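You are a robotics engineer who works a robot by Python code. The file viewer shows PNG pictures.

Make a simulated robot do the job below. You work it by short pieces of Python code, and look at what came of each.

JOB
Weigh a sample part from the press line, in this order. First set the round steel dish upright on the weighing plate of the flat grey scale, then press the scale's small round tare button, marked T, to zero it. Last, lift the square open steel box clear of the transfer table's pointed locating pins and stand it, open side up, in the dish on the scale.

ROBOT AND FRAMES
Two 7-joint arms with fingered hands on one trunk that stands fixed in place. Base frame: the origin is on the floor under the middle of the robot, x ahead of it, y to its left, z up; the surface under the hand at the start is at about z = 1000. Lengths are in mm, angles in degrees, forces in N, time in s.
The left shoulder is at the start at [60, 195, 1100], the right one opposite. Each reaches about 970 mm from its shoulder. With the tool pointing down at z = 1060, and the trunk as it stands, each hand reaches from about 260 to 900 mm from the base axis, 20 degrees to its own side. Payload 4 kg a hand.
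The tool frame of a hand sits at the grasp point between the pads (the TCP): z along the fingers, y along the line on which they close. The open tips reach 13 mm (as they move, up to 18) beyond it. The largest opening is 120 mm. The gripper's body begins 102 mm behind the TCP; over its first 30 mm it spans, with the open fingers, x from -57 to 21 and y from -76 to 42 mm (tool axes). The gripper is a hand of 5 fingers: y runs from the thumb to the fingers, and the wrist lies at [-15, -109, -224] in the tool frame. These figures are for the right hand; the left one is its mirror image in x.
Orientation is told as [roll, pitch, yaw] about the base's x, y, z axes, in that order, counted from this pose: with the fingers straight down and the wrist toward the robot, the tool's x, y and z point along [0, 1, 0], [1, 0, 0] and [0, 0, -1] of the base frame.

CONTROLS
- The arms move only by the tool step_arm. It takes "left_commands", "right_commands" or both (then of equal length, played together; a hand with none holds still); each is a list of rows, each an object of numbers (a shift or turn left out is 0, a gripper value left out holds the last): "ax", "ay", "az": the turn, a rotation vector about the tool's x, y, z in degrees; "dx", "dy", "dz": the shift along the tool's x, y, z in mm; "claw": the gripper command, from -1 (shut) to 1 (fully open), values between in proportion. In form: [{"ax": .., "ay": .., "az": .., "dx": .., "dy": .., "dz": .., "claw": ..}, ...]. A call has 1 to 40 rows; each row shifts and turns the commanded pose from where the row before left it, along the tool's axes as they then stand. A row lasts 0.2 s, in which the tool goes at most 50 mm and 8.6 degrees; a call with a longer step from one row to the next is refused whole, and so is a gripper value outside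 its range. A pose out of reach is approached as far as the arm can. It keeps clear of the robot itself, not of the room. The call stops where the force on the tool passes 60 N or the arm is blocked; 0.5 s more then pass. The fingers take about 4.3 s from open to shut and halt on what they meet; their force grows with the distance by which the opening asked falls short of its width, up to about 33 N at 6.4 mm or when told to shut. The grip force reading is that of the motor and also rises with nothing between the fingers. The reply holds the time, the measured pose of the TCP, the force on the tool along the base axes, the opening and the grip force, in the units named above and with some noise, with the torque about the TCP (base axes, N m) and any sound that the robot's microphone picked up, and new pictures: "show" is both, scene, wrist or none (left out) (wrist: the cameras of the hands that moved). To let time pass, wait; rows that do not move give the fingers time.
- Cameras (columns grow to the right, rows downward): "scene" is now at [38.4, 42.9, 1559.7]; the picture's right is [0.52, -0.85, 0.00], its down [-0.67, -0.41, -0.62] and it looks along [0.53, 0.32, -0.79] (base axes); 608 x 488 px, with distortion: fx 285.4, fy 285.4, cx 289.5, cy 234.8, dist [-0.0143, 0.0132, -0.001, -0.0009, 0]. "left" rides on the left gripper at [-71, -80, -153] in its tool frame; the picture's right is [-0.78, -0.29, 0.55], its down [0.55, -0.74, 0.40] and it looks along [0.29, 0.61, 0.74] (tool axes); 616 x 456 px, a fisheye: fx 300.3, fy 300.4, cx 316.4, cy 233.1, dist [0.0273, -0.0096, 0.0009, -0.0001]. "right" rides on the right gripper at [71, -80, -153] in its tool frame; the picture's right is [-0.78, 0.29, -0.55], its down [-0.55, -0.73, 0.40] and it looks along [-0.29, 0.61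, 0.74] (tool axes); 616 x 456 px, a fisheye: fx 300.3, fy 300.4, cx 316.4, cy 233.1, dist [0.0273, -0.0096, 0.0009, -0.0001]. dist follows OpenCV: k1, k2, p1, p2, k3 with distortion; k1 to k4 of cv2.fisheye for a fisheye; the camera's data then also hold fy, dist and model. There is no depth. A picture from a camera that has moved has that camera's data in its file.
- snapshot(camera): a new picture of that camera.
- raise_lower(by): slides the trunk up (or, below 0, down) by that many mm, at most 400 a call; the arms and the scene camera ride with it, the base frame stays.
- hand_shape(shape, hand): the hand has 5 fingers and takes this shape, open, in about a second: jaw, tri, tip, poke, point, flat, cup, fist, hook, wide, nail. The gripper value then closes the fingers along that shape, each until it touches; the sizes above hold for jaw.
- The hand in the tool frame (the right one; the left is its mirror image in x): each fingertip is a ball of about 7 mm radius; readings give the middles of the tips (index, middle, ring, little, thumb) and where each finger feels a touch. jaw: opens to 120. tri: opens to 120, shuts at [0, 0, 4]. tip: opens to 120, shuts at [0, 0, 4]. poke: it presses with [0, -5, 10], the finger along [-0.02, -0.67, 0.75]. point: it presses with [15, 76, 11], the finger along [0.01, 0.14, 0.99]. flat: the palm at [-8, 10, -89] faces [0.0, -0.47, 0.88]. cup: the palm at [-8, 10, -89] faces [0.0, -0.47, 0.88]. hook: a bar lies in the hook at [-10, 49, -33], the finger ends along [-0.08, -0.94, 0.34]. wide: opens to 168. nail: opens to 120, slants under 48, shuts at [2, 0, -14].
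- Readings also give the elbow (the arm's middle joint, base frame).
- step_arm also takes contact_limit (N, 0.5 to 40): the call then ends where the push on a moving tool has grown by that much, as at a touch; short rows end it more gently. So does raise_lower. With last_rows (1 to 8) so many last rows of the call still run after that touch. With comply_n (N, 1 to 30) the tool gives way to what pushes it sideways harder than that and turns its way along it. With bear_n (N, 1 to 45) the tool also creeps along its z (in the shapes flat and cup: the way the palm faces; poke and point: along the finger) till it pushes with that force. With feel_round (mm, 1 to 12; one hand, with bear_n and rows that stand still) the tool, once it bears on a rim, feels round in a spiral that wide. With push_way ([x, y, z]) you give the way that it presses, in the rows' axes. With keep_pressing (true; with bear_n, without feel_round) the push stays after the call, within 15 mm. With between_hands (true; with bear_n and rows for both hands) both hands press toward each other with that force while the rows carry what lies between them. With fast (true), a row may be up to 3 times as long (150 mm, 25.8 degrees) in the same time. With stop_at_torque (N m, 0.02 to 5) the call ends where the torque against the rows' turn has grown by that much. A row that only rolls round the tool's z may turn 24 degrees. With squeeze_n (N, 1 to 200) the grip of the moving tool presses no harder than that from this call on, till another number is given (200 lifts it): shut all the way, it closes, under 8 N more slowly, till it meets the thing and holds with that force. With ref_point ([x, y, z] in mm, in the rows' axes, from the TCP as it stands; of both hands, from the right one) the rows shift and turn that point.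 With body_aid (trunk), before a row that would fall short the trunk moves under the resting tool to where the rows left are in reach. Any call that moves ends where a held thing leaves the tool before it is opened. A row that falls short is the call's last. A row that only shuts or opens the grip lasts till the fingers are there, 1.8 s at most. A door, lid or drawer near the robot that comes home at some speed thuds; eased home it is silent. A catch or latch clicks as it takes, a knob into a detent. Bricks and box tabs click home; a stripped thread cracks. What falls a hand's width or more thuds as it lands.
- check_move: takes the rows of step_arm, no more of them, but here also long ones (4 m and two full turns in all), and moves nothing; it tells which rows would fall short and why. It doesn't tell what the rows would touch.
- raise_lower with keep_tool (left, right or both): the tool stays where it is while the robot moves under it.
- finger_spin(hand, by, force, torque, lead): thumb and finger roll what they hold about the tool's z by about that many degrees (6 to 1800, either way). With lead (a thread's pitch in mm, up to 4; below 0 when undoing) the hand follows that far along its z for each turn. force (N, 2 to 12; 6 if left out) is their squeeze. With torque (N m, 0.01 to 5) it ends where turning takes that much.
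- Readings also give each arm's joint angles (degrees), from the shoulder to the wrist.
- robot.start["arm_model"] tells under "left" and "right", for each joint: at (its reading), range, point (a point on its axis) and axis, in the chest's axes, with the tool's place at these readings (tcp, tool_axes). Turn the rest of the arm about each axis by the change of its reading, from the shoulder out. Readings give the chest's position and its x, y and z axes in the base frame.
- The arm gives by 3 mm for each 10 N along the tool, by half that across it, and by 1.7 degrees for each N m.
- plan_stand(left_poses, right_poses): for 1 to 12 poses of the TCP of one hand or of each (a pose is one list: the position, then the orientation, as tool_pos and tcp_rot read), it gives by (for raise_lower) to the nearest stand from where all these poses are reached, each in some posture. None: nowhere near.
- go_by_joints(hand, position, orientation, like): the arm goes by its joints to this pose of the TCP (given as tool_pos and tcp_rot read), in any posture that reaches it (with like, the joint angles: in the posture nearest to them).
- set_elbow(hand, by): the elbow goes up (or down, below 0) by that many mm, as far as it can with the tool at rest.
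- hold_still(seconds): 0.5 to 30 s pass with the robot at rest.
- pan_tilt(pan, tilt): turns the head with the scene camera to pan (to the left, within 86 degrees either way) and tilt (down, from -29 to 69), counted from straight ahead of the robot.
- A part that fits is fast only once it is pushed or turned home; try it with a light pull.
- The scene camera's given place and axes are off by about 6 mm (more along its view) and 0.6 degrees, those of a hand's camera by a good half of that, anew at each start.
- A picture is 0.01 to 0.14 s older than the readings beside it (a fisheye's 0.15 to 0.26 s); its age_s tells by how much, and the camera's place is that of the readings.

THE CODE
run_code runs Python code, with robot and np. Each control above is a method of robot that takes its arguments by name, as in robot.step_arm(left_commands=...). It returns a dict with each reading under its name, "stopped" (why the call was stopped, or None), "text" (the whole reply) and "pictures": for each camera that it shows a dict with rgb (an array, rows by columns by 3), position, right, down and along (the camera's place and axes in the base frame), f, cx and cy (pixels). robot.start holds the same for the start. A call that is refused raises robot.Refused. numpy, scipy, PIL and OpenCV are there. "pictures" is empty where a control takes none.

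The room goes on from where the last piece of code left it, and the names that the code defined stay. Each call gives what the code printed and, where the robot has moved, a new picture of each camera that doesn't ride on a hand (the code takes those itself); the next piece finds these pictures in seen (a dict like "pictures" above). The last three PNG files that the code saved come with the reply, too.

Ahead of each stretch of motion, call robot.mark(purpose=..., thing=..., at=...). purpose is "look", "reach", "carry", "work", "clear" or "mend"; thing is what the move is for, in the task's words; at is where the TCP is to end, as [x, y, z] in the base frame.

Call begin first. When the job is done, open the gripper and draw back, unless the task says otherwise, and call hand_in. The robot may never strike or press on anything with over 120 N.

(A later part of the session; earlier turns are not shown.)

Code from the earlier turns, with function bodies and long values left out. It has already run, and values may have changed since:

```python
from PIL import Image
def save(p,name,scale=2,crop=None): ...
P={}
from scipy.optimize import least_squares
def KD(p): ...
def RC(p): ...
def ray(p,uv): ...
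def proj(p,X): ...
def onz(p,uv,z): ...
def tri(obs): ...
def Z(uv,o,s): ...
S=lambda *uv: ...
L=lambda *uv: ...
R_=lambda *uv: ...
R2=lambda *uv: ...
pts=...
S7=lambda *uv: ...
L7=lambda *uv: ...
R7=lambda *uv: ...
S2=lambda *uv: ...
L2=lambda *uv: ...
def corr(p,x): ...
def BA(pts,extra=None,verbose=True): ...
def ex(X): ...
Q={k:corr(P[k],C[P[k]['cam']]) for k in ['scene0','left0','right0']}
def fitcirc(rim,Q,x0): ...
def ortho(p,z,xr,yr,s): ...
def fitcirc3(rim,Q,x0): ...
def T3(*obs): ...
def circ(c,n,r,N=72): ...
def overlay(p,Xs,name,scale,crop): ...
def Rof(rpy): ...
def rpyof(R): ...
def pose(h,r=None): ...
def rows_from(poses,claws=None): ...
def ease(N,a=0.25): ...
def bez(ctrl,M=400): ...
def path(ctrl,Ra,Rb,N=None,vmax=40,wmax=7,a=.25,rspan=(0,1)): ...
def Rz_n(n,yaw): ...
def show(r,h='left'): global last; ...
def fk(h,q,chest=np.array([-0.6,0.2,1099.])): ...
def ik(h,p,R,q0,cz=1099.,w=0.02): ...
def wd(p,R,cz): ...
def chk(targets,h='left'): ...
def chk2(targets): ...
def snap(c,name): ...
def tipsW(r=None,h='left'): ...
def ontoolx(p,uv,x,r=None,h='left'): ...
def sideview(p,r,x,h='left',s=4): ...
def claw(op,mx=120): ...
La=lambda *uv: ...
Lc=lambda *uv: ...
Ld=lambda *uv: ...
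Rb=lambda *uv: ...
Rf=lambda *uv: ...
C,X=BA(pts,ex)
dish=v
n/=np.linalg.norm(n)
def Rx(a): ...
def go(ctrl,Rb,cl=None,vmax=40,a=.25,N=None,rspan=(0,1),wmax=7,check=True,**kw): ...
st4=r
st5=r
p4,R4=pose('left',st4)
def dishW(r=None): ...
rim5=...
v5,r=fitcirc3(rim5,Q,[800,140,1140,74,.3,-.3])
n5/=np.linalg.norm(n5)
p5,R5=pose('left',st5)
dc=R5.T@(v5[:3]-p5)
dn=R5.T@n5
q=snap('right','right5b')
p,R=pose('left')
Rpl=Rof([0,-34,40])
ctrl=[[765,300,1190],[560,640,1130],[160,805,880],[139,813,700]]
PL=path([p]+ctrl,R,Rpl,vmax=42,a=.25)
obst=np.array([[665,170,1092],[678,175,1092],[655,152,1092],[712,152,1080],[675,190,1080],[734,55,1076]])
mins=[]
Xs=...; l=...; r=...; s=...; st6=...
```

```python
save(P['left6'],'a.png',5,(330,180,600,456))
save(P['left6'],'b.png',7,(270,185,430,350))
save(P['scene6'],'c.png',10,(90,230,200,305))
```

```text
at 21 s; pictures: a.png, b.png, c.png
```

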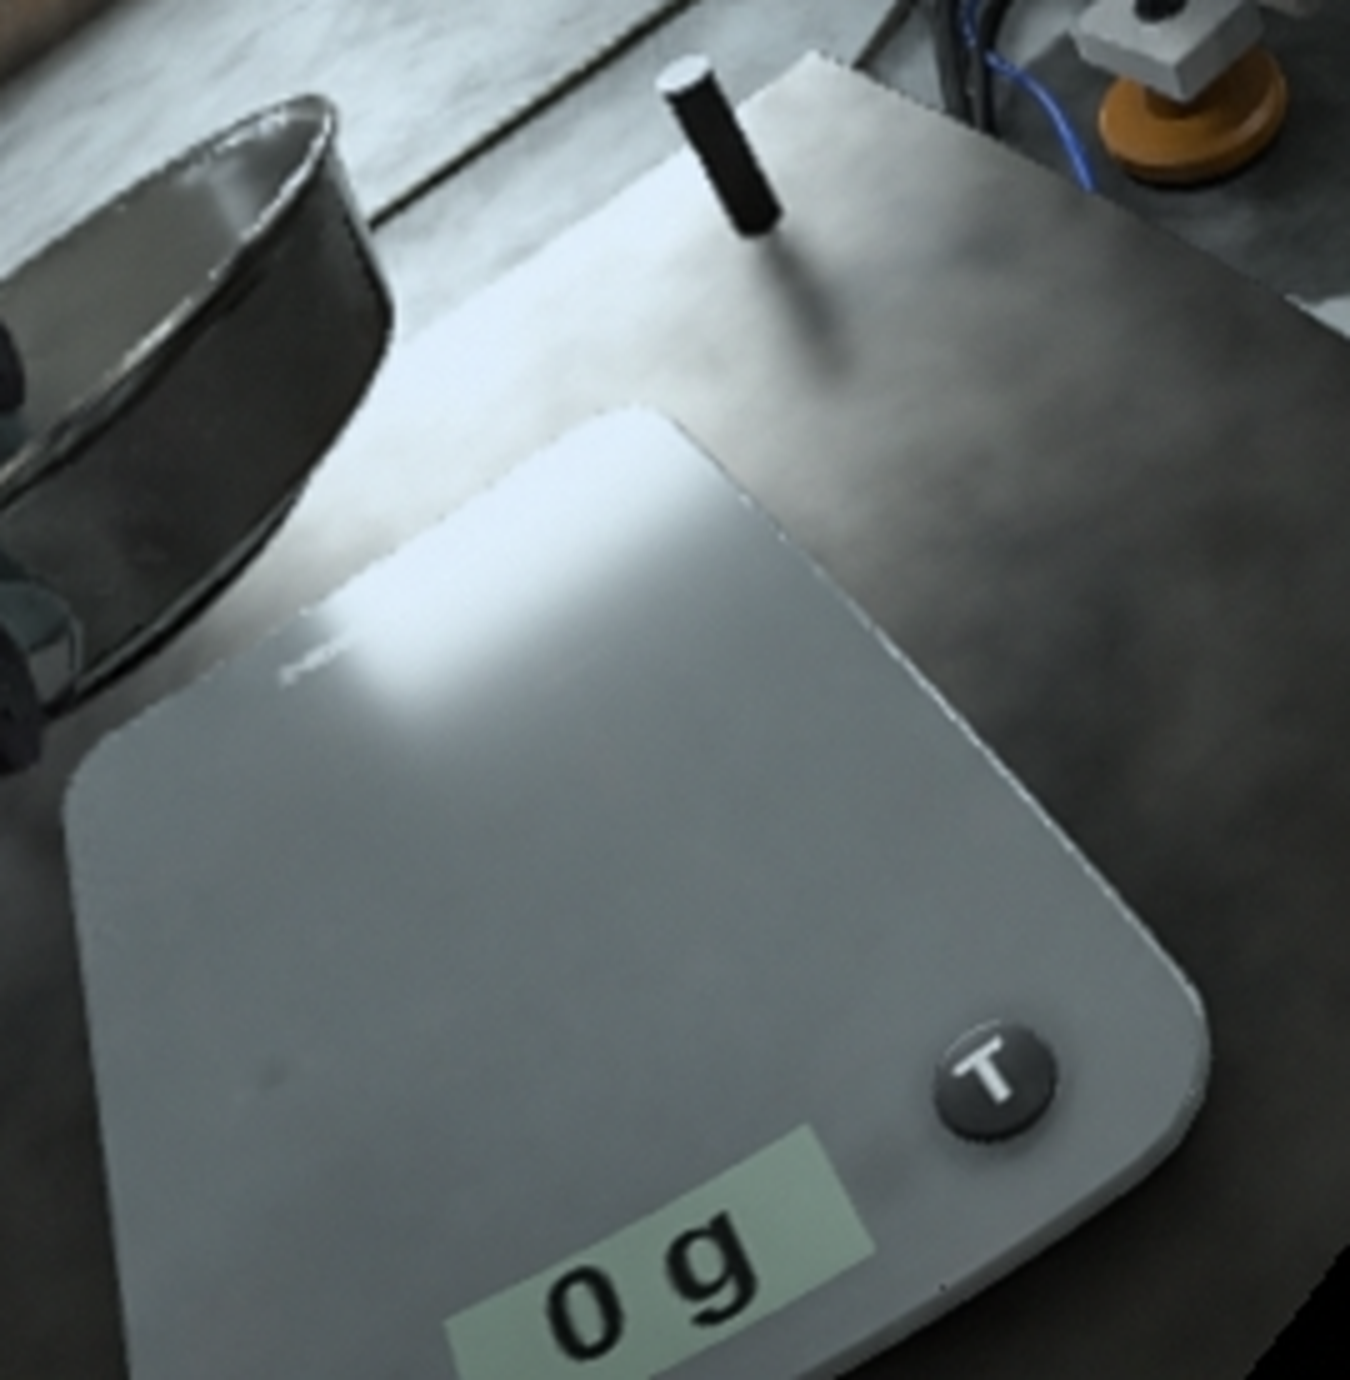

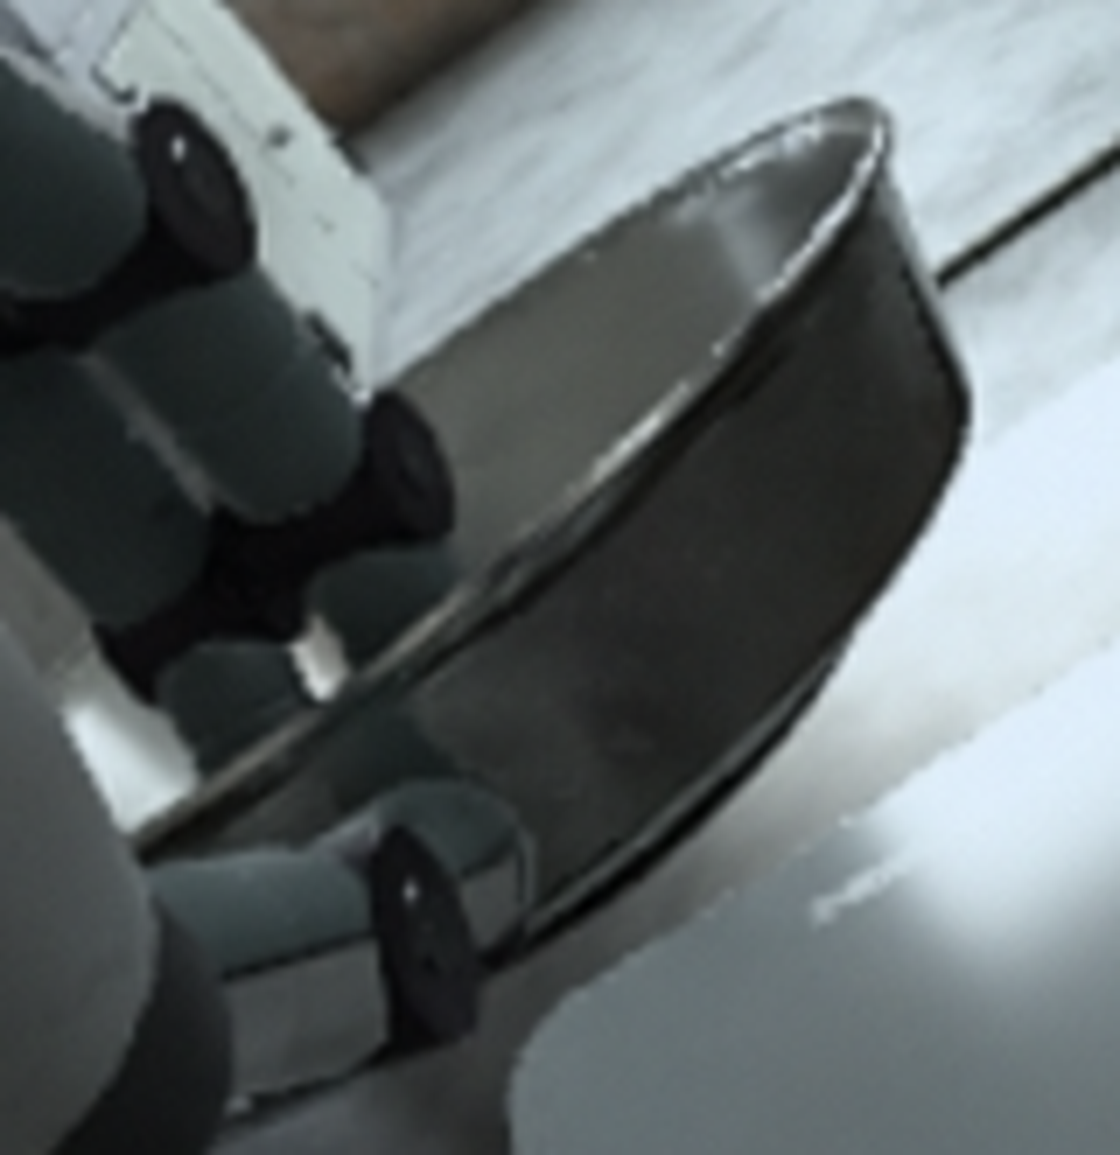

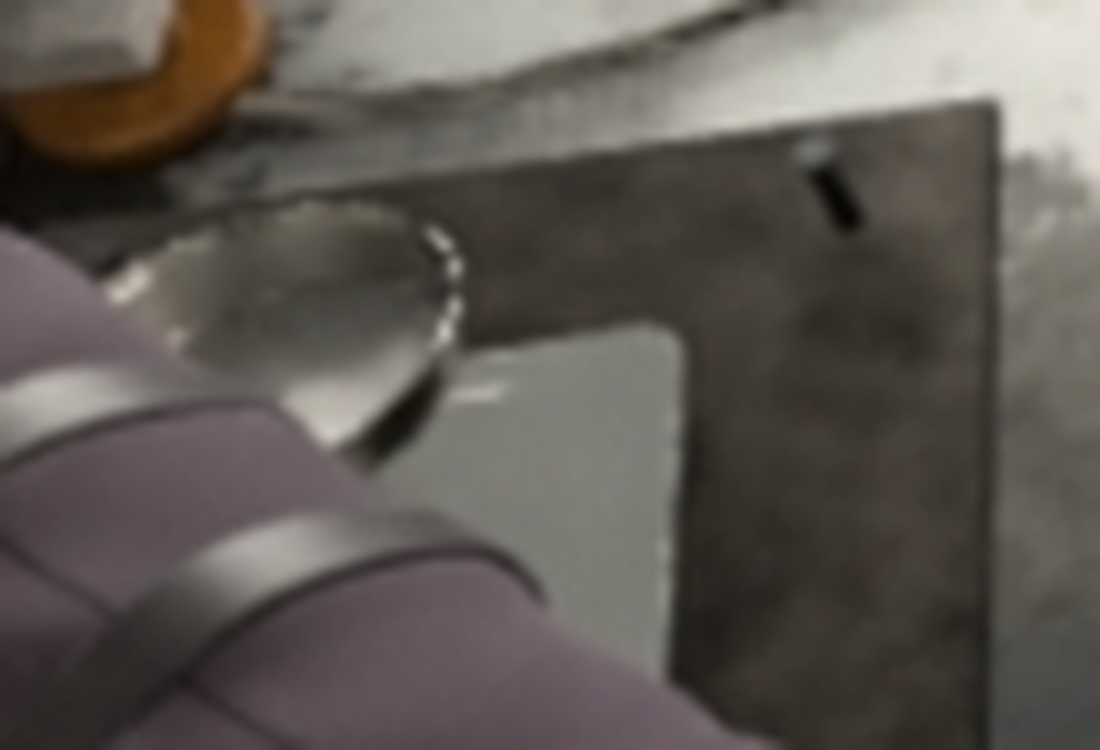

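```python
L6=lambda *uv:(P['left6'],Z(uv,(330,180),5))
pts['T']=pts['T'][:2]+[L6(990,1072)]
pts['sc_farright']=pts['sc_farright'][:2]+[L6(645,405)]
pts['sc_nearright']=pts['sc_nearright'][:2]+[L6(1205,1065)]
pts['disp_fr']=[S7(595,560),L6(808,1123)]
pts['disp_nr']=[S7(592,607),L6(876,1249)]
pts['disp_fl']=[S7(472,582),L6(444,1324)]
pts['logo_l']=[S7(518,321),L7(317,598),L6(281,682)]
pts['peg2']=[S7(817,143),L6(684,76)]
pts['stand_fr']=[S7(943,104),L6(814,52)]
pts['zero']=[S7(513,595),L6(584,1313)]
def ex(X):
    z=np.array([X[k][2] for k in ['tab_farleft','tab_nearleft','tab_nearright','hole1','hole2']])
    z2=np.array([X[k][2] for k in ['box_A','box_B','box_C','box_D','ear1','ear2']])
    z3=np.array([X[k][2] for k in ['logo','sc_farright','sc_nearright','disp_fr','disp_nr','disp_fl','logo_l','zero']])
    z4=np.array([X['pin%d'%k][2] for k in [1,2,3,4]])
    return np.r_[z-z.mean(),z2-z2.mean(),z3-z3.mean(),z4-z4.mean()]/1.0
C,X=BA(pts,ex)
for k in P: Q[k]=corr(P[k],C[P[k]['cam']])
rim6={'left6':[Z(u,(270,185),7) for u in [(140,838),(250,765),(350,695),(470,598),(580,502),(680,403),(770,303),(840,220),(882,140),(855,105),(790,128),(700,178),(600,240),(500,305),(400,382)]],
'scene6':[Z(u,(90,230),10) for u in [(115,295),(175,247),(250,217),(330,205),(400,212),(440,238),(457,280),(445,335),(400,400),(350,445)]]}
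v6,r=fitcirc3(rim6,Q,[180,870,685,74,.2,.2]);print(np.round(v6,3).tolist(),r)
n6=np.array([v6[4],v6[5],1]);n6/=np.linalg.norm(n6)
p6,R6=pose('left',st6);dc=R6.T@(v6[:3]-p6);dn=R6.T@n6;print(dc,dn*100,np.degrees(np.arctan2(dn[1],-dn[2])),'TCP under rim',dc@dn)
zs=X['zero'][2]
Image.fromarray(ortho(Q['left6'],zs,(0,350),(660,1010),3)).save('a.png')
Image.fromarray(ortho(Q['scene0'],zs,(0,350),(660,1010),3)).save('b.png')
overlay(Q['left6'],dishW(),'c.png',6,(250,185,440,350))
```

```text
scene [-6.74, -2.57, 14.51, 0.59, 0.49, -0.54]
left [0.24, 3.84, 9.0, 0.2, 0.48, -0.05]
right [1.59, 3.16, 7.42, -0.04, 0.21, 0.12]
tab_farleft [663.2 324.8 995.6] [[0.4, -0.2], [0.3, -0.3], [-0.5, 0.1], [0.1, -0.4]]
tab_nearleft [438.3  93.8 996. ] [[0.1, -0.6], [-0.3, 0.5], [0.5, 0.3], [-0.2, -0.1]]
tab_nearright [ 697.2 -155.7  996.6] [[-0.4, -0.2], [-0.1, -0.1], [0.1, 0.4]]
hole1 [535.9  86.7 996.6] [[-0.4, 0.3], [0.3, 0.2], [0.2, -0.3], [0.1, -0.1]]
hole2 [668.6 223.  996.7] [[0.7, -0.3], [0.5, 0.5], [0.5, 0.0], [0.5, -0.4], [0.2, 0.4]]
hex [ 561.7   78.2 1019.5] [[-0.3, 0.5], [0.3, 0.1], [-0.0, -0.1], [-0.3, -0.3], [-0.4, -0.1]]
box_A [ 717.6   28.3 1046.9] [[0.6, -0.4], [-0.5, -0.9], [-0.2, 1.3], [-0.4, -0.0], [-0.2, 0.4]]
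box_B [ 712.4  -42.1 1047.2] [[-0.0, -0.0], [-0.1, -0.4], [-0.2, 0.1], [-0.3, 0.3], [-0.2, 0.1]]
box_C [ 641.8  -36.1 1046.6] [[-0.1, 0.5], [0.6, -0.6], [-1.1, -0.3], [-0.2, 0.2], [-0.7, -0.3]]
box_D [ 647.5   34.8 1046.8] [[-0.3, 0.6], [0.0, 0.1], [-0.1, 0.0], [0.1, -0.1], [-0.2, -0.2]]
ear1 [ 683.1   28.6 1046.8] [[-0.4, 0.1], [0.3, 0.3], [0.0, -0.1], [0.0, 0.0], [-0.2, -0.1]]
ear2 [ 677.7  -36.3 1046.8] [[0.1, 0.2], [0.1, -0.0], [-0.3, -0.3], [0.1, 0.0], [0.1, -0.2]]
pin1 [ 623.3   50.7 1073.5] [[0.1, 0.1], [0.6, 0.2], [-0.1, -0.3], [0.5, -0.3], [0.2, 0.1]]
pin2 [ 623.7   29.4 1073. ] [[-0.4, -0.3], [0.0, 0.1], [0.4, 0.2], [-0.0, -0.1], [0.0, 0.1]]
pin3 [ 735.    52.4 1072.6] [[-0.2, -0.9], [-0.2, -0.3], [-0.2, 0.4], [0.5, -0.1], [0.2, -0.1]]
pin4 [ 734.8   31.4 1073.6] [[0.5, -0.8], [0.0, 0.0], [-0.5, 1.1], [-0.1, 0.1], [-0.4, 0.2]]
screw [ 592.3   10.8 1013.2] [[-0.2, 0.5], [0.1, 0.2], [0.1, -0.2], [0.2, -0.2], [0.0, -0.1]]
T [157.3 727.9 563.8] [[-0.2, -0.1], [0.3, -0.1], [-0.0, -0.0]]
logo [241.8 895.4 559.4] [[0.5, -0.1], [-0.1, 0.4]]
sc_farright [311.7 841.7 559.5] [[0.6, 0.6], [1.4, -0.7], [-0.7, -0.1]]
sc_nearright [162.4 697.5 558.7] [[-0.9, -0.2], [0.5, 1.0], [0.1, -0.3]]
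peg_top [154.  611.4 595. ] [[-0.2, -0.0], [0.1, -0.2]]
stand_nr [150.9 526.9 547. ] [[-0.1, 0.0], [0.0, -0.1]]
bolt1 [444.  825.2  14.8] [[0.3, -0.0], [-0.4, 0.2], [0.1, 0.3]]
bolt2 [153.2 549.   28.3] [[-0.2, -0.0], [0.1, 0.2]]
nut1 [655.  357.3 135. ] [[-0.3, 0.3], [-0.2, -0.3], [0.2, -0.0], [-0.2, -0.0]]
nut2 [441.8 137.5 130.9] [[-0.4, -0.3], [-0.2, 0.2], [0.9, 0.0], [-0.3, 0.2]]
nut3 [619.9 -39.5 140.5] [[0.4, 0.1], [-0.1, 0.2], [-0.1, -0.1]]
estop [216.3  58.4 249.2] [[-0.4, 0.2], [0.6, 0.0], [-0.3, -0.0]]
dishc [ 788.5  121.2 1013.4] [[0.3, -0.7], [0.4, 0.1]]
disp_fr [148.2 754.7 559.5] [[0.2, 0.4], [-0.1, -0.1]]
disp_nr [130.9 737.6 559.4] [[-0.0, -0.2], [0.0, 0.0]]
disp_fl [104.5 798.6 559.4] [[0.0, 0.8], [-0.0, -0.1]]
logo_l [228.6 909.8 560.1] [[1.0, -0.4], [-0.2, -0.5], [-0.1, 0.5]]
peg2 [395.  834.8 594.8] [[-0.1, -0.1], [0.1, 0.0]]
stand_fr [478.2 831.6 544.5] [[-0.1, -0.1], [0.1, 0.0]]
zero [112.5 777.1 559.4] [[-0.1, 0.1], [0.0, -0.0]]
[188.799, 863.371, 690.733, 73.174, 0.118, 0.16] [ 0.7  0.3  0.9  0.2 -0.3 -1.7 -2.9 -2.  -1.6 -0.1 -0.7 -2.6 -2.4  2.1  0.7 -5.1  1.4  2.3  1.3  1.6  0.6  0.1  0.4  2.3  4.6]
[ 5.1 55.5 44.8] [  4.6  70.3 -70.9] 44.74986504228021 TCP under rim 7.474903274205496
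at 21 s; pictures: a.png, b.png, c.png
```

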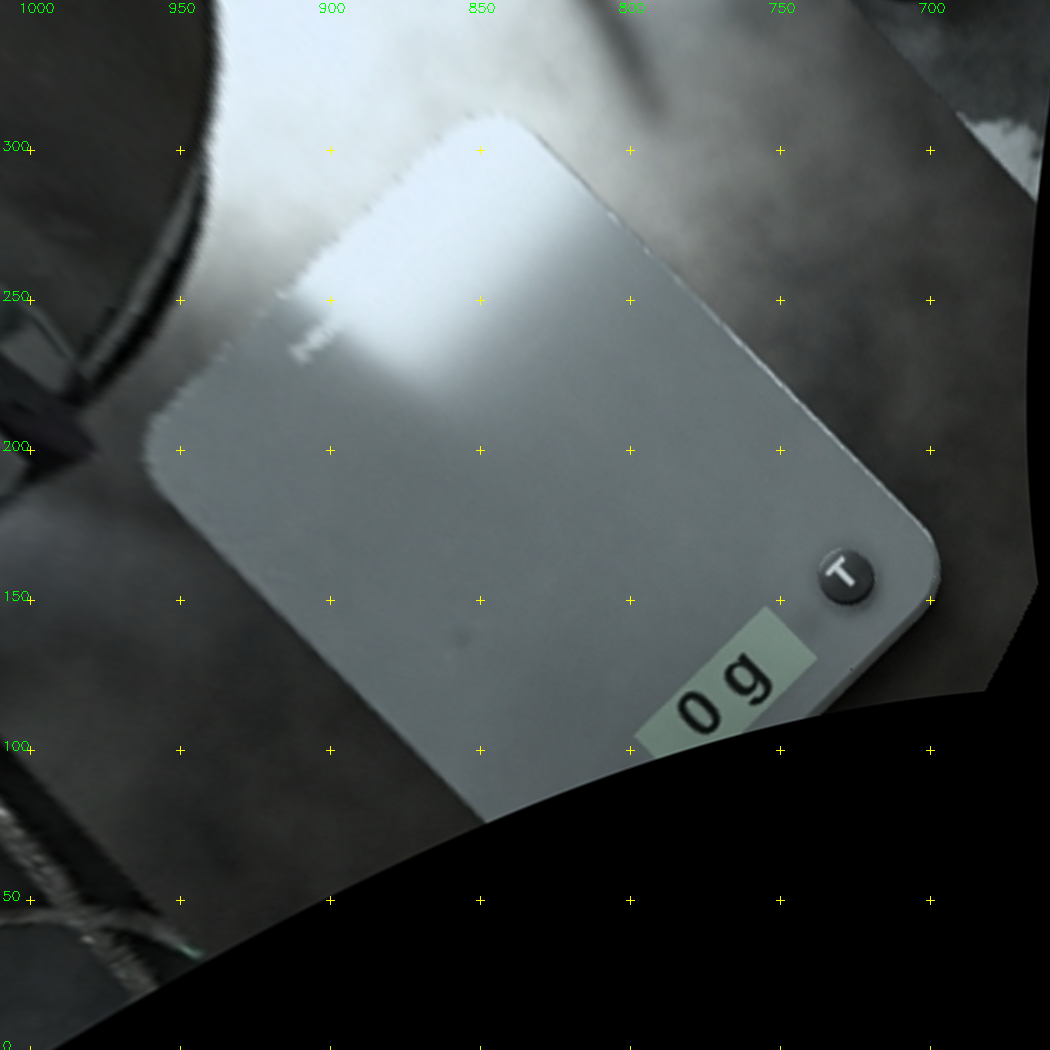

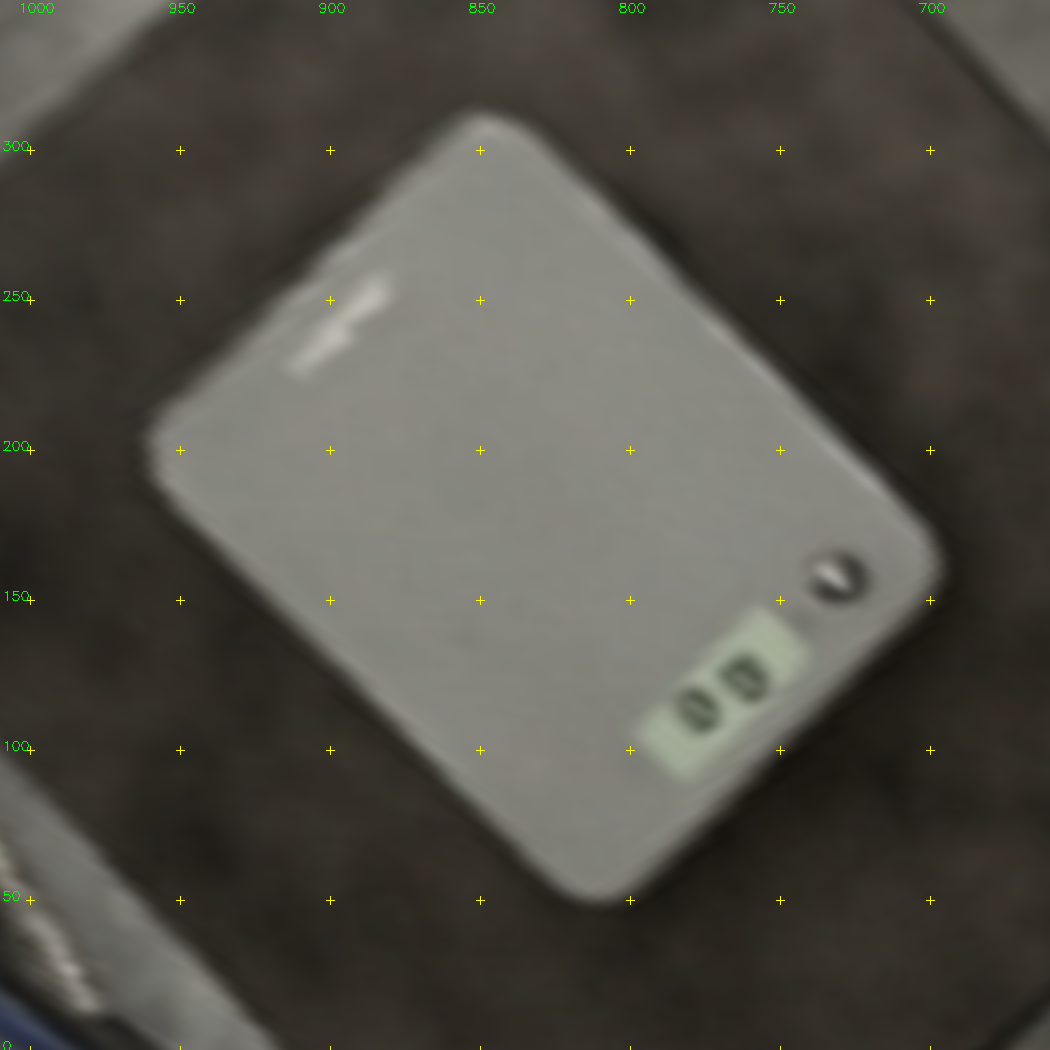

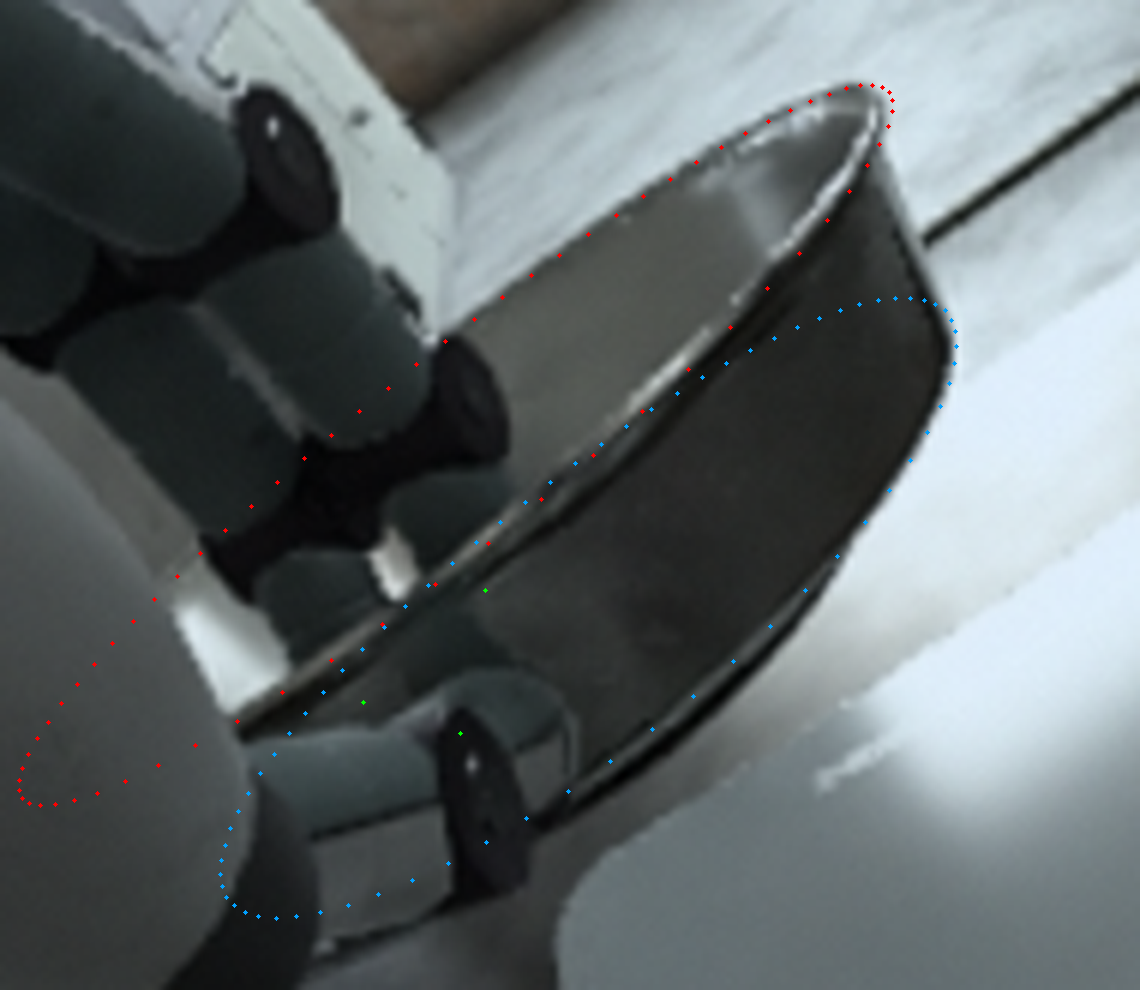

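```python
robot.mark(purpose="carry",thing="round steel dish",at=[143,792,580])
Rpl=Rof([0,-38,40])
r=go([[143,792,660],[143,792,608]],Rpl,vmax=16,a=.35)
if r:
    st7=r;l=snap('left','left7')
    Xs=dishW()+[[X[k] for k in ['T','logo_l','sc_farright','sc_nearright','peg2','stand_fr','disp_fr','disp_nr','disp_fl','zero']],circ([194,841.5,559.4],[0,0,1],63)]
    overlay(l,Xs,'a.png',3.5,(250,130,616,456))
```

```text
rows 9
stopped None
t 23.9
left_tool_pos [145.3, 789.5, 608.5]
left_tcp_rot [-0.2, -38.2, 40.1]
left_contact_force [0.1, -0.1, -1.6]
left_ft_torque [-0.08, 0.06, 0.02]
left_opening 0.2
left_grip_force 33.5
left_shape tri
left_fingertips [[-8.1, 7.5, 4.7], [8.7, 3.4, 4.1], [23.5, -6.1, -77.5], [38.2, -7.1, -84.6], [-1.1, -6.1, 2.4]]
left_touch [[-8.2, 3.6, 3.3], [8.8, -0.8, 2.9], None, None, [0.2, -3.6, 4.0]]
left_joint angles [90.5, 73.0, -20.6, 66.2, 127.6, 78.4, -150.4]
left_elbow [43.6, 542.3, 1046.9]
left joints allow a turn about the tool's z of [60.0, -70.0]
chest position [0.7, 1.5, 1099.3]
at 24 s; pictures: scene, a.png
```

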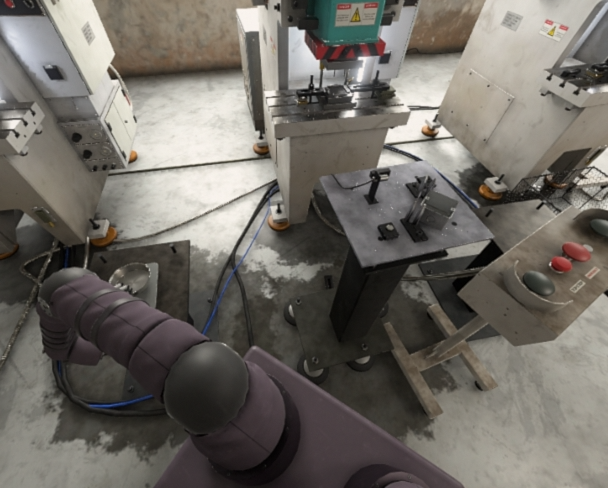

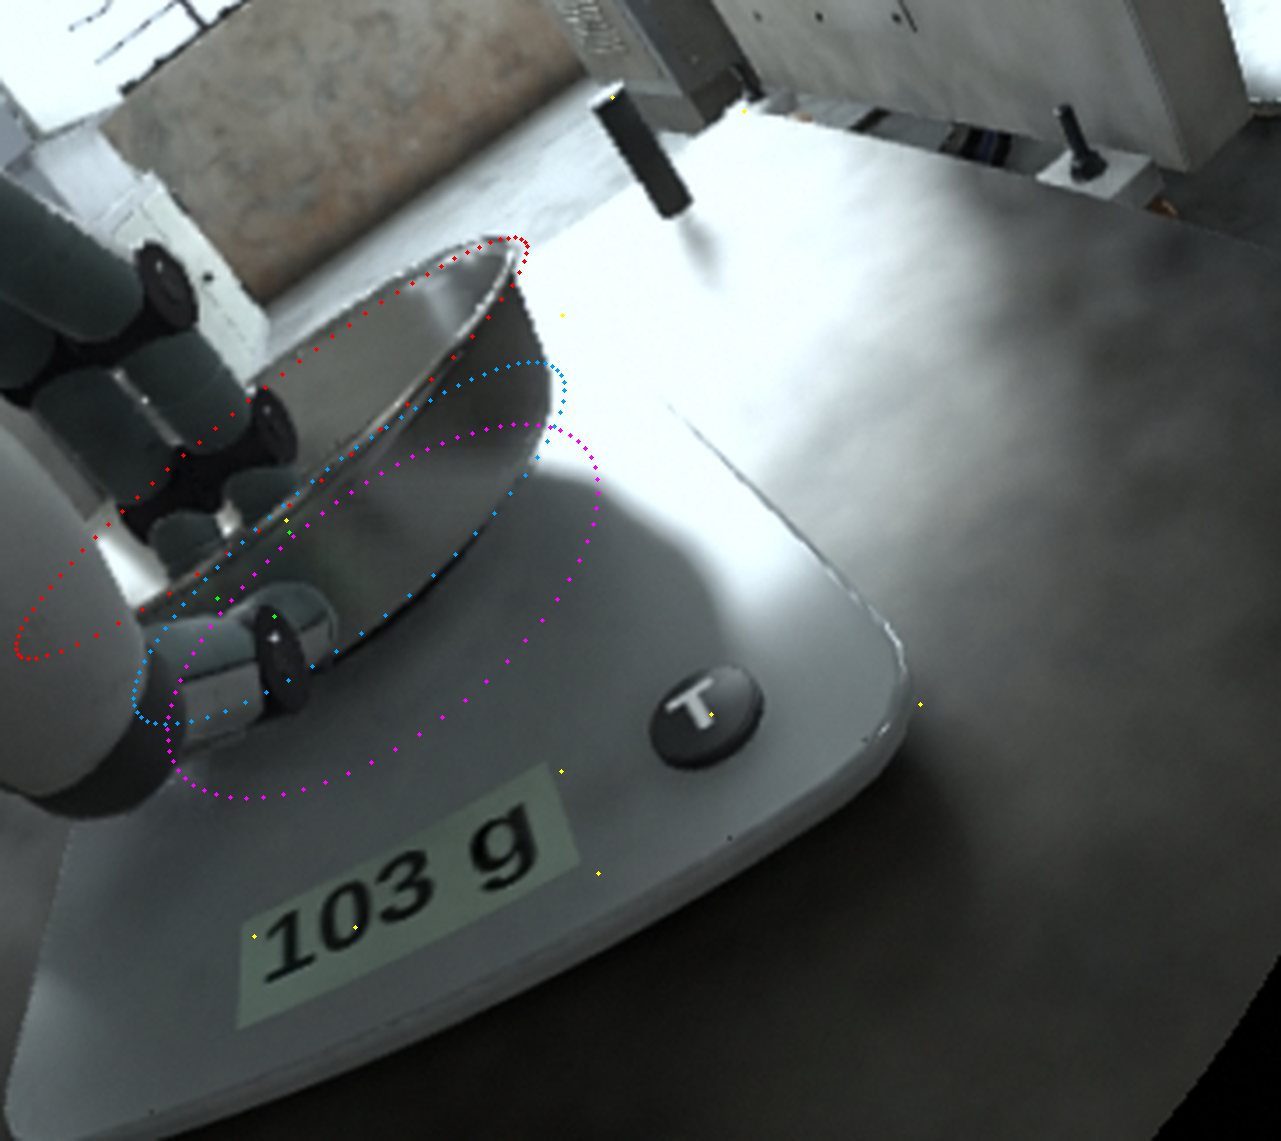

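```python
L8=lambda *uv:(P['left7'],Z(uv,(250,130),3.5))
add={'T':L8(699,706),'disp_fr':L8(547,762),'disp_nr':L8(580,861),'disp_fl':L8(241,924),'zero':L8(343,915),'peg2':L8(608,95)}
for k in add:
    print(k,T3(pts[k][-1],add[k]),tri([pts[k][-1],add[k]]))
    pts[k]=pts[k]+[add[k]]
pts['foot_top']=[L2(1113,327),]
pts['foot_top']=[(P['left6'],Z((1113,328),(0,0),2)),L8(1064,108),S2(559,404),R2(201,308)]
print(T3(*pts['foot_top']))
Cold=C
C,X=BA(pts,ex)
```

```text
T (array([155. , 726.5, 569. ]), [array([-0.2,  0.2]), array([ 0.3, -0.3])]) (array([152.7, 720.8, 572.5]), [array([-0.2,  0.2]), array([ 0.2, -0.3])])
disp_fr (array([145.7, 752.2, 565.8]), [array([-0.1,  0.2]), array([ 0.2, -0.2])]) (array([143. , 746.6, 569.6]), [array([-0.2,  0.2]), array([ 0.2, -0.3])])
disp_nr (array([128.7, 735.3, 566.9]), [array([-0.1,  0.1]), array([ 0.2, -0.2])]) (array([126.1, 729.5, 570.4]), [array([-0.2,  0.2]), array([ 0.2, -0.3])])
disp_fl (array([103.5, 794.2, 566.4]), [array([ 0.1, -0.2]), array([-0.2,  0.2])]) (array([100. , 788.6, 570.5]), [array([ 0., -0.]), array([-0.,  0.])])
zero (array([111.4, 773.9, 565.8]), [array([ 0.2, -0.2]), array([-0.2,  0.3])]) (array([108.2, 768.2, 569.7]), [array([ 0.1, -0.1]), array([-0.1,  0.1])])
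peg2 (array([390.9, 833. , 597.1]), [array([-0.1,  0.1]), array([ 0.1, -0.1])]) (array([388.8, 829.3, 601.8]), [array([-0.1,  0.1]), array([ 0.1, -0.1])])
(array([1167.9,  812.5,  195.9]), [array([-1.2, -1.3]), array([ 0.1, -0.1]), array([-0.4,  1.9]), array([ 0.9, -1.2])])
scene [-5.82, -3.78, 15.24, 0.42, 0.4, -0.5]
left [1.68, 4.52, 8.63, 0.1, 0.43, -0.11]
right [0.81, 3.93, 7.77, -0.05, 0.19, 0.09]
tab_farleft [662.4 325.  994.1] [[0.3, -0.3], [0.3, -0.4], [-0.5, 0.1], [0.1, -0.4]]
tab_nearleft [437.5  93.6 994.7] [[0.0, -0.4], [-0.4, 0.5], [0.6, 0.3], [-0.2, -0.1]]
tab_nearright [ 696.8 -155.7  995. ] [[-0.3, -0.3], [0.0, -0.0], [0.1, 0.3]]
hole1 [535.1  86.6 995.2] [[-0.4, 0.4], [0.3, 0.2], [0.2, -0.2], [0.1, -0.1]]
hole2 [667.7 223.1 995.2] [[0.6, -0.3], [0.5, 0.5], [0.4, 0.2], [0.4, -0.4], [0.1, 0.3]]
hex [ 560.9   78.2 1018.2] [[-0.3, 0.6], [0.3, 0.1], [-0.0, -0.1], [-0.3, -0.3], [-0.4, -0.0]]
box_A [ 717.1   28.3 1045.3] [[0.6, -0.5], [-0.5, -0.9], [-0.2, 1.3], [-0.4, -0.0], [-0.2, 0.4]]
box_B [ 711.9  -42.1 1045.7] [[0.1, -0.1], [-0.0, -0.4], [-0.3, 0.1], [-0.2, 0.3], [-0.2, 0.1]]
box_C [ 641.2  -36.1 1045.1] [[-0.0, 0.6], [0.6, -0.5], [-1.2, -0.4], [-0.2, 0.2], [-0.7, -0.3]]
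box_D [ 646.9   34.7 1045.4] [[-0.2, 0.6], [0.0, 0.1], [-0.1, 0.0], [0.1, -0.1], [-0.2, -0.1]]
ear1 [ 682.5   28.6 1045.3] [[-0.3, 0.1], [0.3, 0.3], [0.0, -0.1], [0.0, 0.0], [-0.2, -0.1]]
ear2 [ 677.2  -36.3 1045.3] [[0.2, 0.2], [0.1, 0.0], [-0.3, -0.3], [0.1, -0.0], [0.1, -0.2]]
pin1 [ 622.7   50.7 1072.1] [[0.1, 0.1], [0.6, 0.2], [-0.1, -0.2], [0.5, -0.3], [0.2, 0.1]]
pin2 [ 623.1   29.4 1071.6] [[-0.4, -0.3], [0.0, 0.1], [0.4, 0.2], [0.0, -0.1], [0.0, 0.1]]
pin3 [ 734.5   52.5 1071.1] [[-0.2, -0.9], [-0.1, -0.3], [-0.3, 0.4], [0.5, -0.1], [0.2, -0.1]]
pin4 [ 734.3   31.5 1072.1] [[0.6, -0.9], [0.0, 0.0], [-0.6, 1.1], [-0.1, 0.1], [-0.4, 0.2]]
screw [ 591.7   10.8 1011.8] [[-0.2, 0.6], [0.1, 0.2], [0.1, -0.2], [0.2, -0.2], [0.1, -0.1]]
T [155.  725.6 567.6] [[-0.3, -0.3], [0.2, -0.0], [-0.3, 0.3], [0.3, -0.2]]
logo [238.9 891.1 564.1] [[0.4, -0.2], [-0.1, 0.4]]
sc_farright [306.  836.8 563.6] [[0.3, 1.1], [2.1, -0.2], [-0.7, -0.5]]
sc_nearright [160.  695.6 563.3] [[-1.2, -0.4], [0.3, 1.2], [0.2, -0.2]]
peg_top [151.9 610.  596.6] [[-0.2, -0.0], [0.1, -0.2]]
stand_nr [148.9 525.9 548. ] [[-0.1, 0.0], [0.0, -0.1]]
bolt1 [442.2 828.8   5.4] [[0.3, -0.0], [-0.5, 0.2], [0.1, 0.3]]
bolt2 [150.5 549.7  23. ] [[-0.3, -0.1], [0.1, 0.2]]
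nut1 [654.2 358.1 129.4] [[-0.2, 0.1], [-0.2, -0.3], [0.1, -0.0], [-0.2, 0.1]]
nut2 [440.3 137.4 126.4] [[-0.3, -0.5], [-0.2, 0.3], [0.8, 0.1], [-0.3, 0.3]]
nut3 [619.2 -39.9 135.2] [[0.5, -0.1], [-0.1, 0.4], [-0.1, -0.0]]
estop [214.9  58.  247.3] [[-0.4, 0.2], [0.7, 0.0], [-0.3, -0.0]]
dishc [ 788.   121.3 1011.5] [[0.3, -0.6], [0.4, 0.1]]
disp_fr [145.7 751.3 564.3] [[0.1, 0.4], [-0.3, 0.2], [0.2, -0.2]]
disp_nr [128.9 734.6 564.9] [[-0.1, -0.5], [-0.4, 0.1], [0.4, 0.1]]
disp_fl [103.6 793.6 564.5] [[0.4, 0.5], [-0.1, -0.4], [-0.0, 0.3]]
logo_l [224.7 903.4 564.3] [[1.1, -0.0], [0.6, -0.4], [-0.5, 0.1]]
peg2 [391.7 833.  595.2] [[-0.2, 0.0], [-0.2, 0.0], [0.2, -0.1]]
stand_fr [475.4 830.2 544.5] [[-0.1, -0.1], [0.1, 0.0]]
zero [111.4 772.8 564.3] [[0.2, -0.1], [0.1, -0.3], [-0.2, 0.3]]
foot_top [1160.3  810.9  195.6] [[-0.7, -0.7], [0.6, 0.3], [-0.5, 2.0], [0.3, -0.4]]
at 24 s; pictures: none, as the robot has not moved
```

```python
def lin(vec,N,cl=None):
    p,R=pose('left');d=R.T@np.array(vec,float)/N
    return [dict(dx=float(d[0]),dy=float(d[1]),dz=float(d[2]),**({} if cl is None else {'claw':float(cl)})) for _ in range(N)]
r=robot.step_arm(left_commands=lin([0,0,-9],3)+lin([0,0,-16.5],11),contact_limit=4);show(r);st8=r
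l=snap('left','left8');save(l,'a.png',3.5,(250,130,616,456))
```

```text
stopped stopped in row 7 (left hand): the force on the tool changed by as much as was asked; the commanded pose now lies on the row's line, as far along as the tool got
t 25.8
left_tool_pos [144.7, 790.6, 597.6]
left_tcp_rot [-0.2, -38.3, 40.1]
left_contact_force [1.2, 1.1, -1.4]
left_ft_torque [-0.04, 0.07, 0.04]
left_opening 0.2
left_grip_force 33.3
left_shape tri
left_fingertips [[-7.9, 6.5, 4.8], [8.7, 3.4, 4.1], [23.5, -6.1, -77.5], [38.2, -7.1, -84.6], [-1.1, -6.1, 2.4]]
left_touch [[-8.9, 3.2, 2.7], [9.7, -0.1, 3.0], None, None, [0.1, -2.0, 5.2]]
left_joint angles [90.8, 74.7, -20.4, 64.0, 127.9, 78.0, -150.2]
left_elbow [43.4, 545.5, 1033.8]
left joints allow a turn about the tool's z of [60.0, -70.0]
chest position [0.7, 1.5, 1099.3]
at 26 s; pictures: scene, a.png
```

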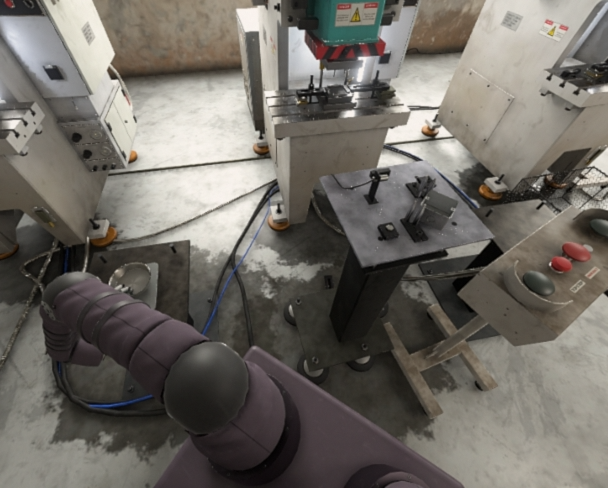

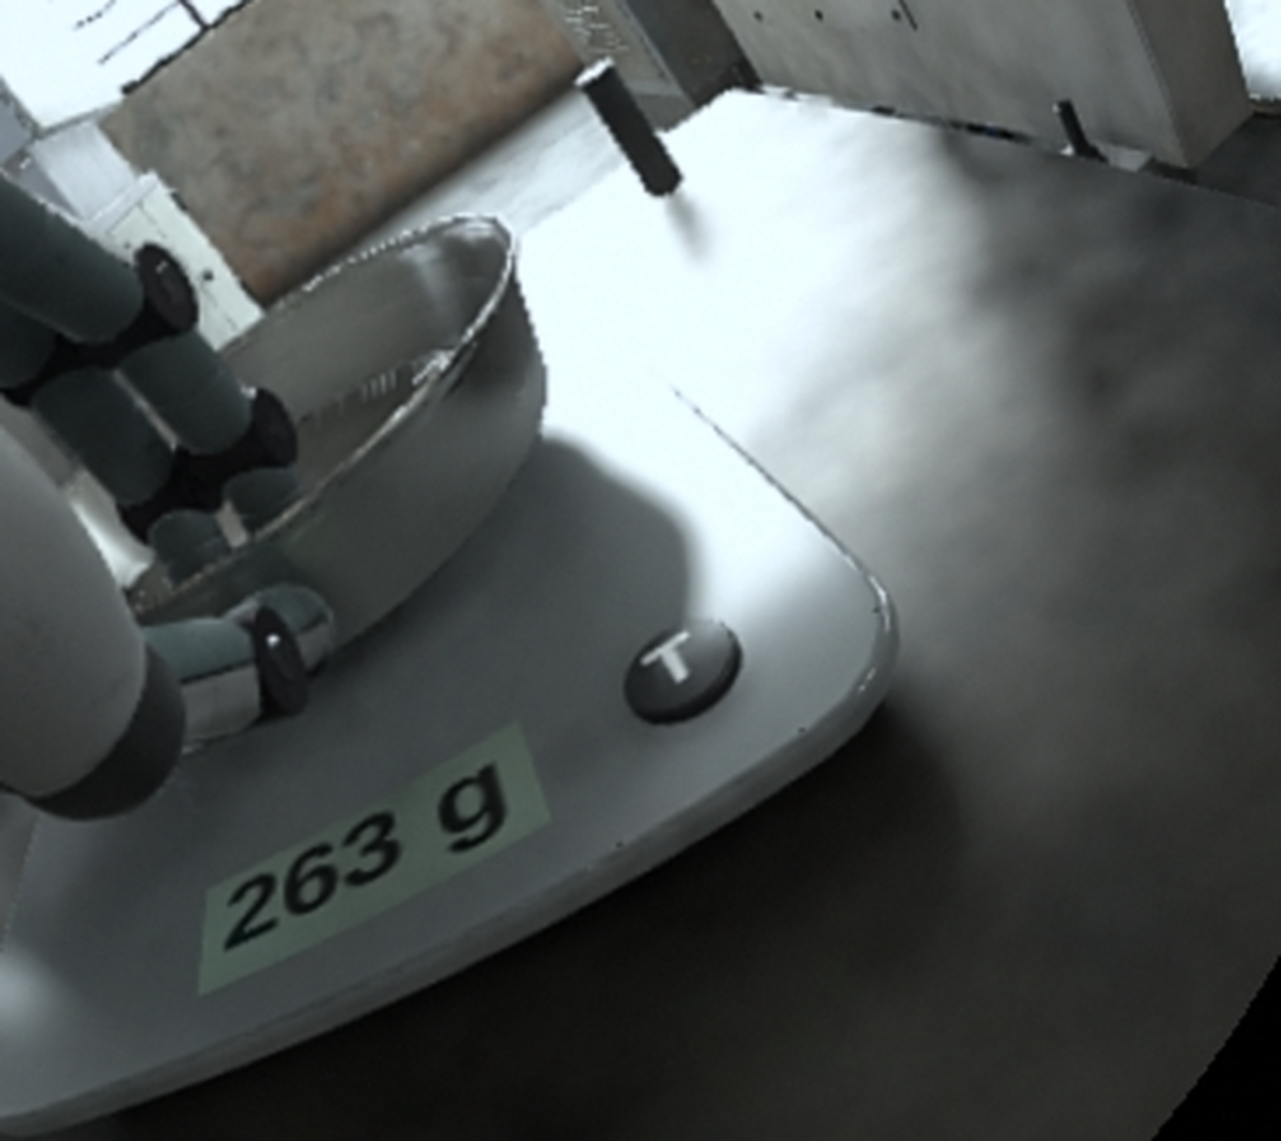

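```python
s=snap('scene','scene8')
rim8={'left8':[Z(u,(250,130),3.5) for u in [(160,602),(220,562),(290,512),(350,461),(420,395),(470,335),(503,275),(512,238),(495,218),(450,220),(400,238),(340,267),(280,303),(230,340)]]}
for nm,c in [('none',np.zeros(6)),('2nd',np.array([-0.89,2.07,4.23,0.04,0.11,0.19])),('last',C['left'])]:
    q=corr(P['left8'],c)
    def f(v):
        m=np.array([v[3],v[4],1.]);m/=np.linalg.norm(m);uv=proj(q,circ(v[:3],m,74,1440))
        return [np.linalg.norm(uv-u,axis=1).min() for u in rim8['left8']]
    def f2(v):
        m=np.array([v[3],v[4],1.]);d=ray(q,np.array(rim8['left8']));o=q['position'];t=((v[:3]-o)@m)/(d@m);return np.linalg.norm(o+d*t[:,None]-v[:3],axis=1)-74
    z=least_squares(f2,[194,840,600,0,0]);print(nm,np.round(z.x,3).tolist(),z.fun.std())
save(s,'a.png',10,(90,245,180,320))
save(P['left2'],'b.png',8,(270,225,380,385))
```

```text
none [189.029, 832.412, 612.506, 0.002, -0.006] 0.5966643707627227
2nd [189.853, 836.543, 610.488, 0.005, -0.007] 0.5966643707316077
last [193.211, 838.515, 605.494, 0.001, -0.002] 0.5966643707784617
at 26 s; pictures: a.png, b.png
```

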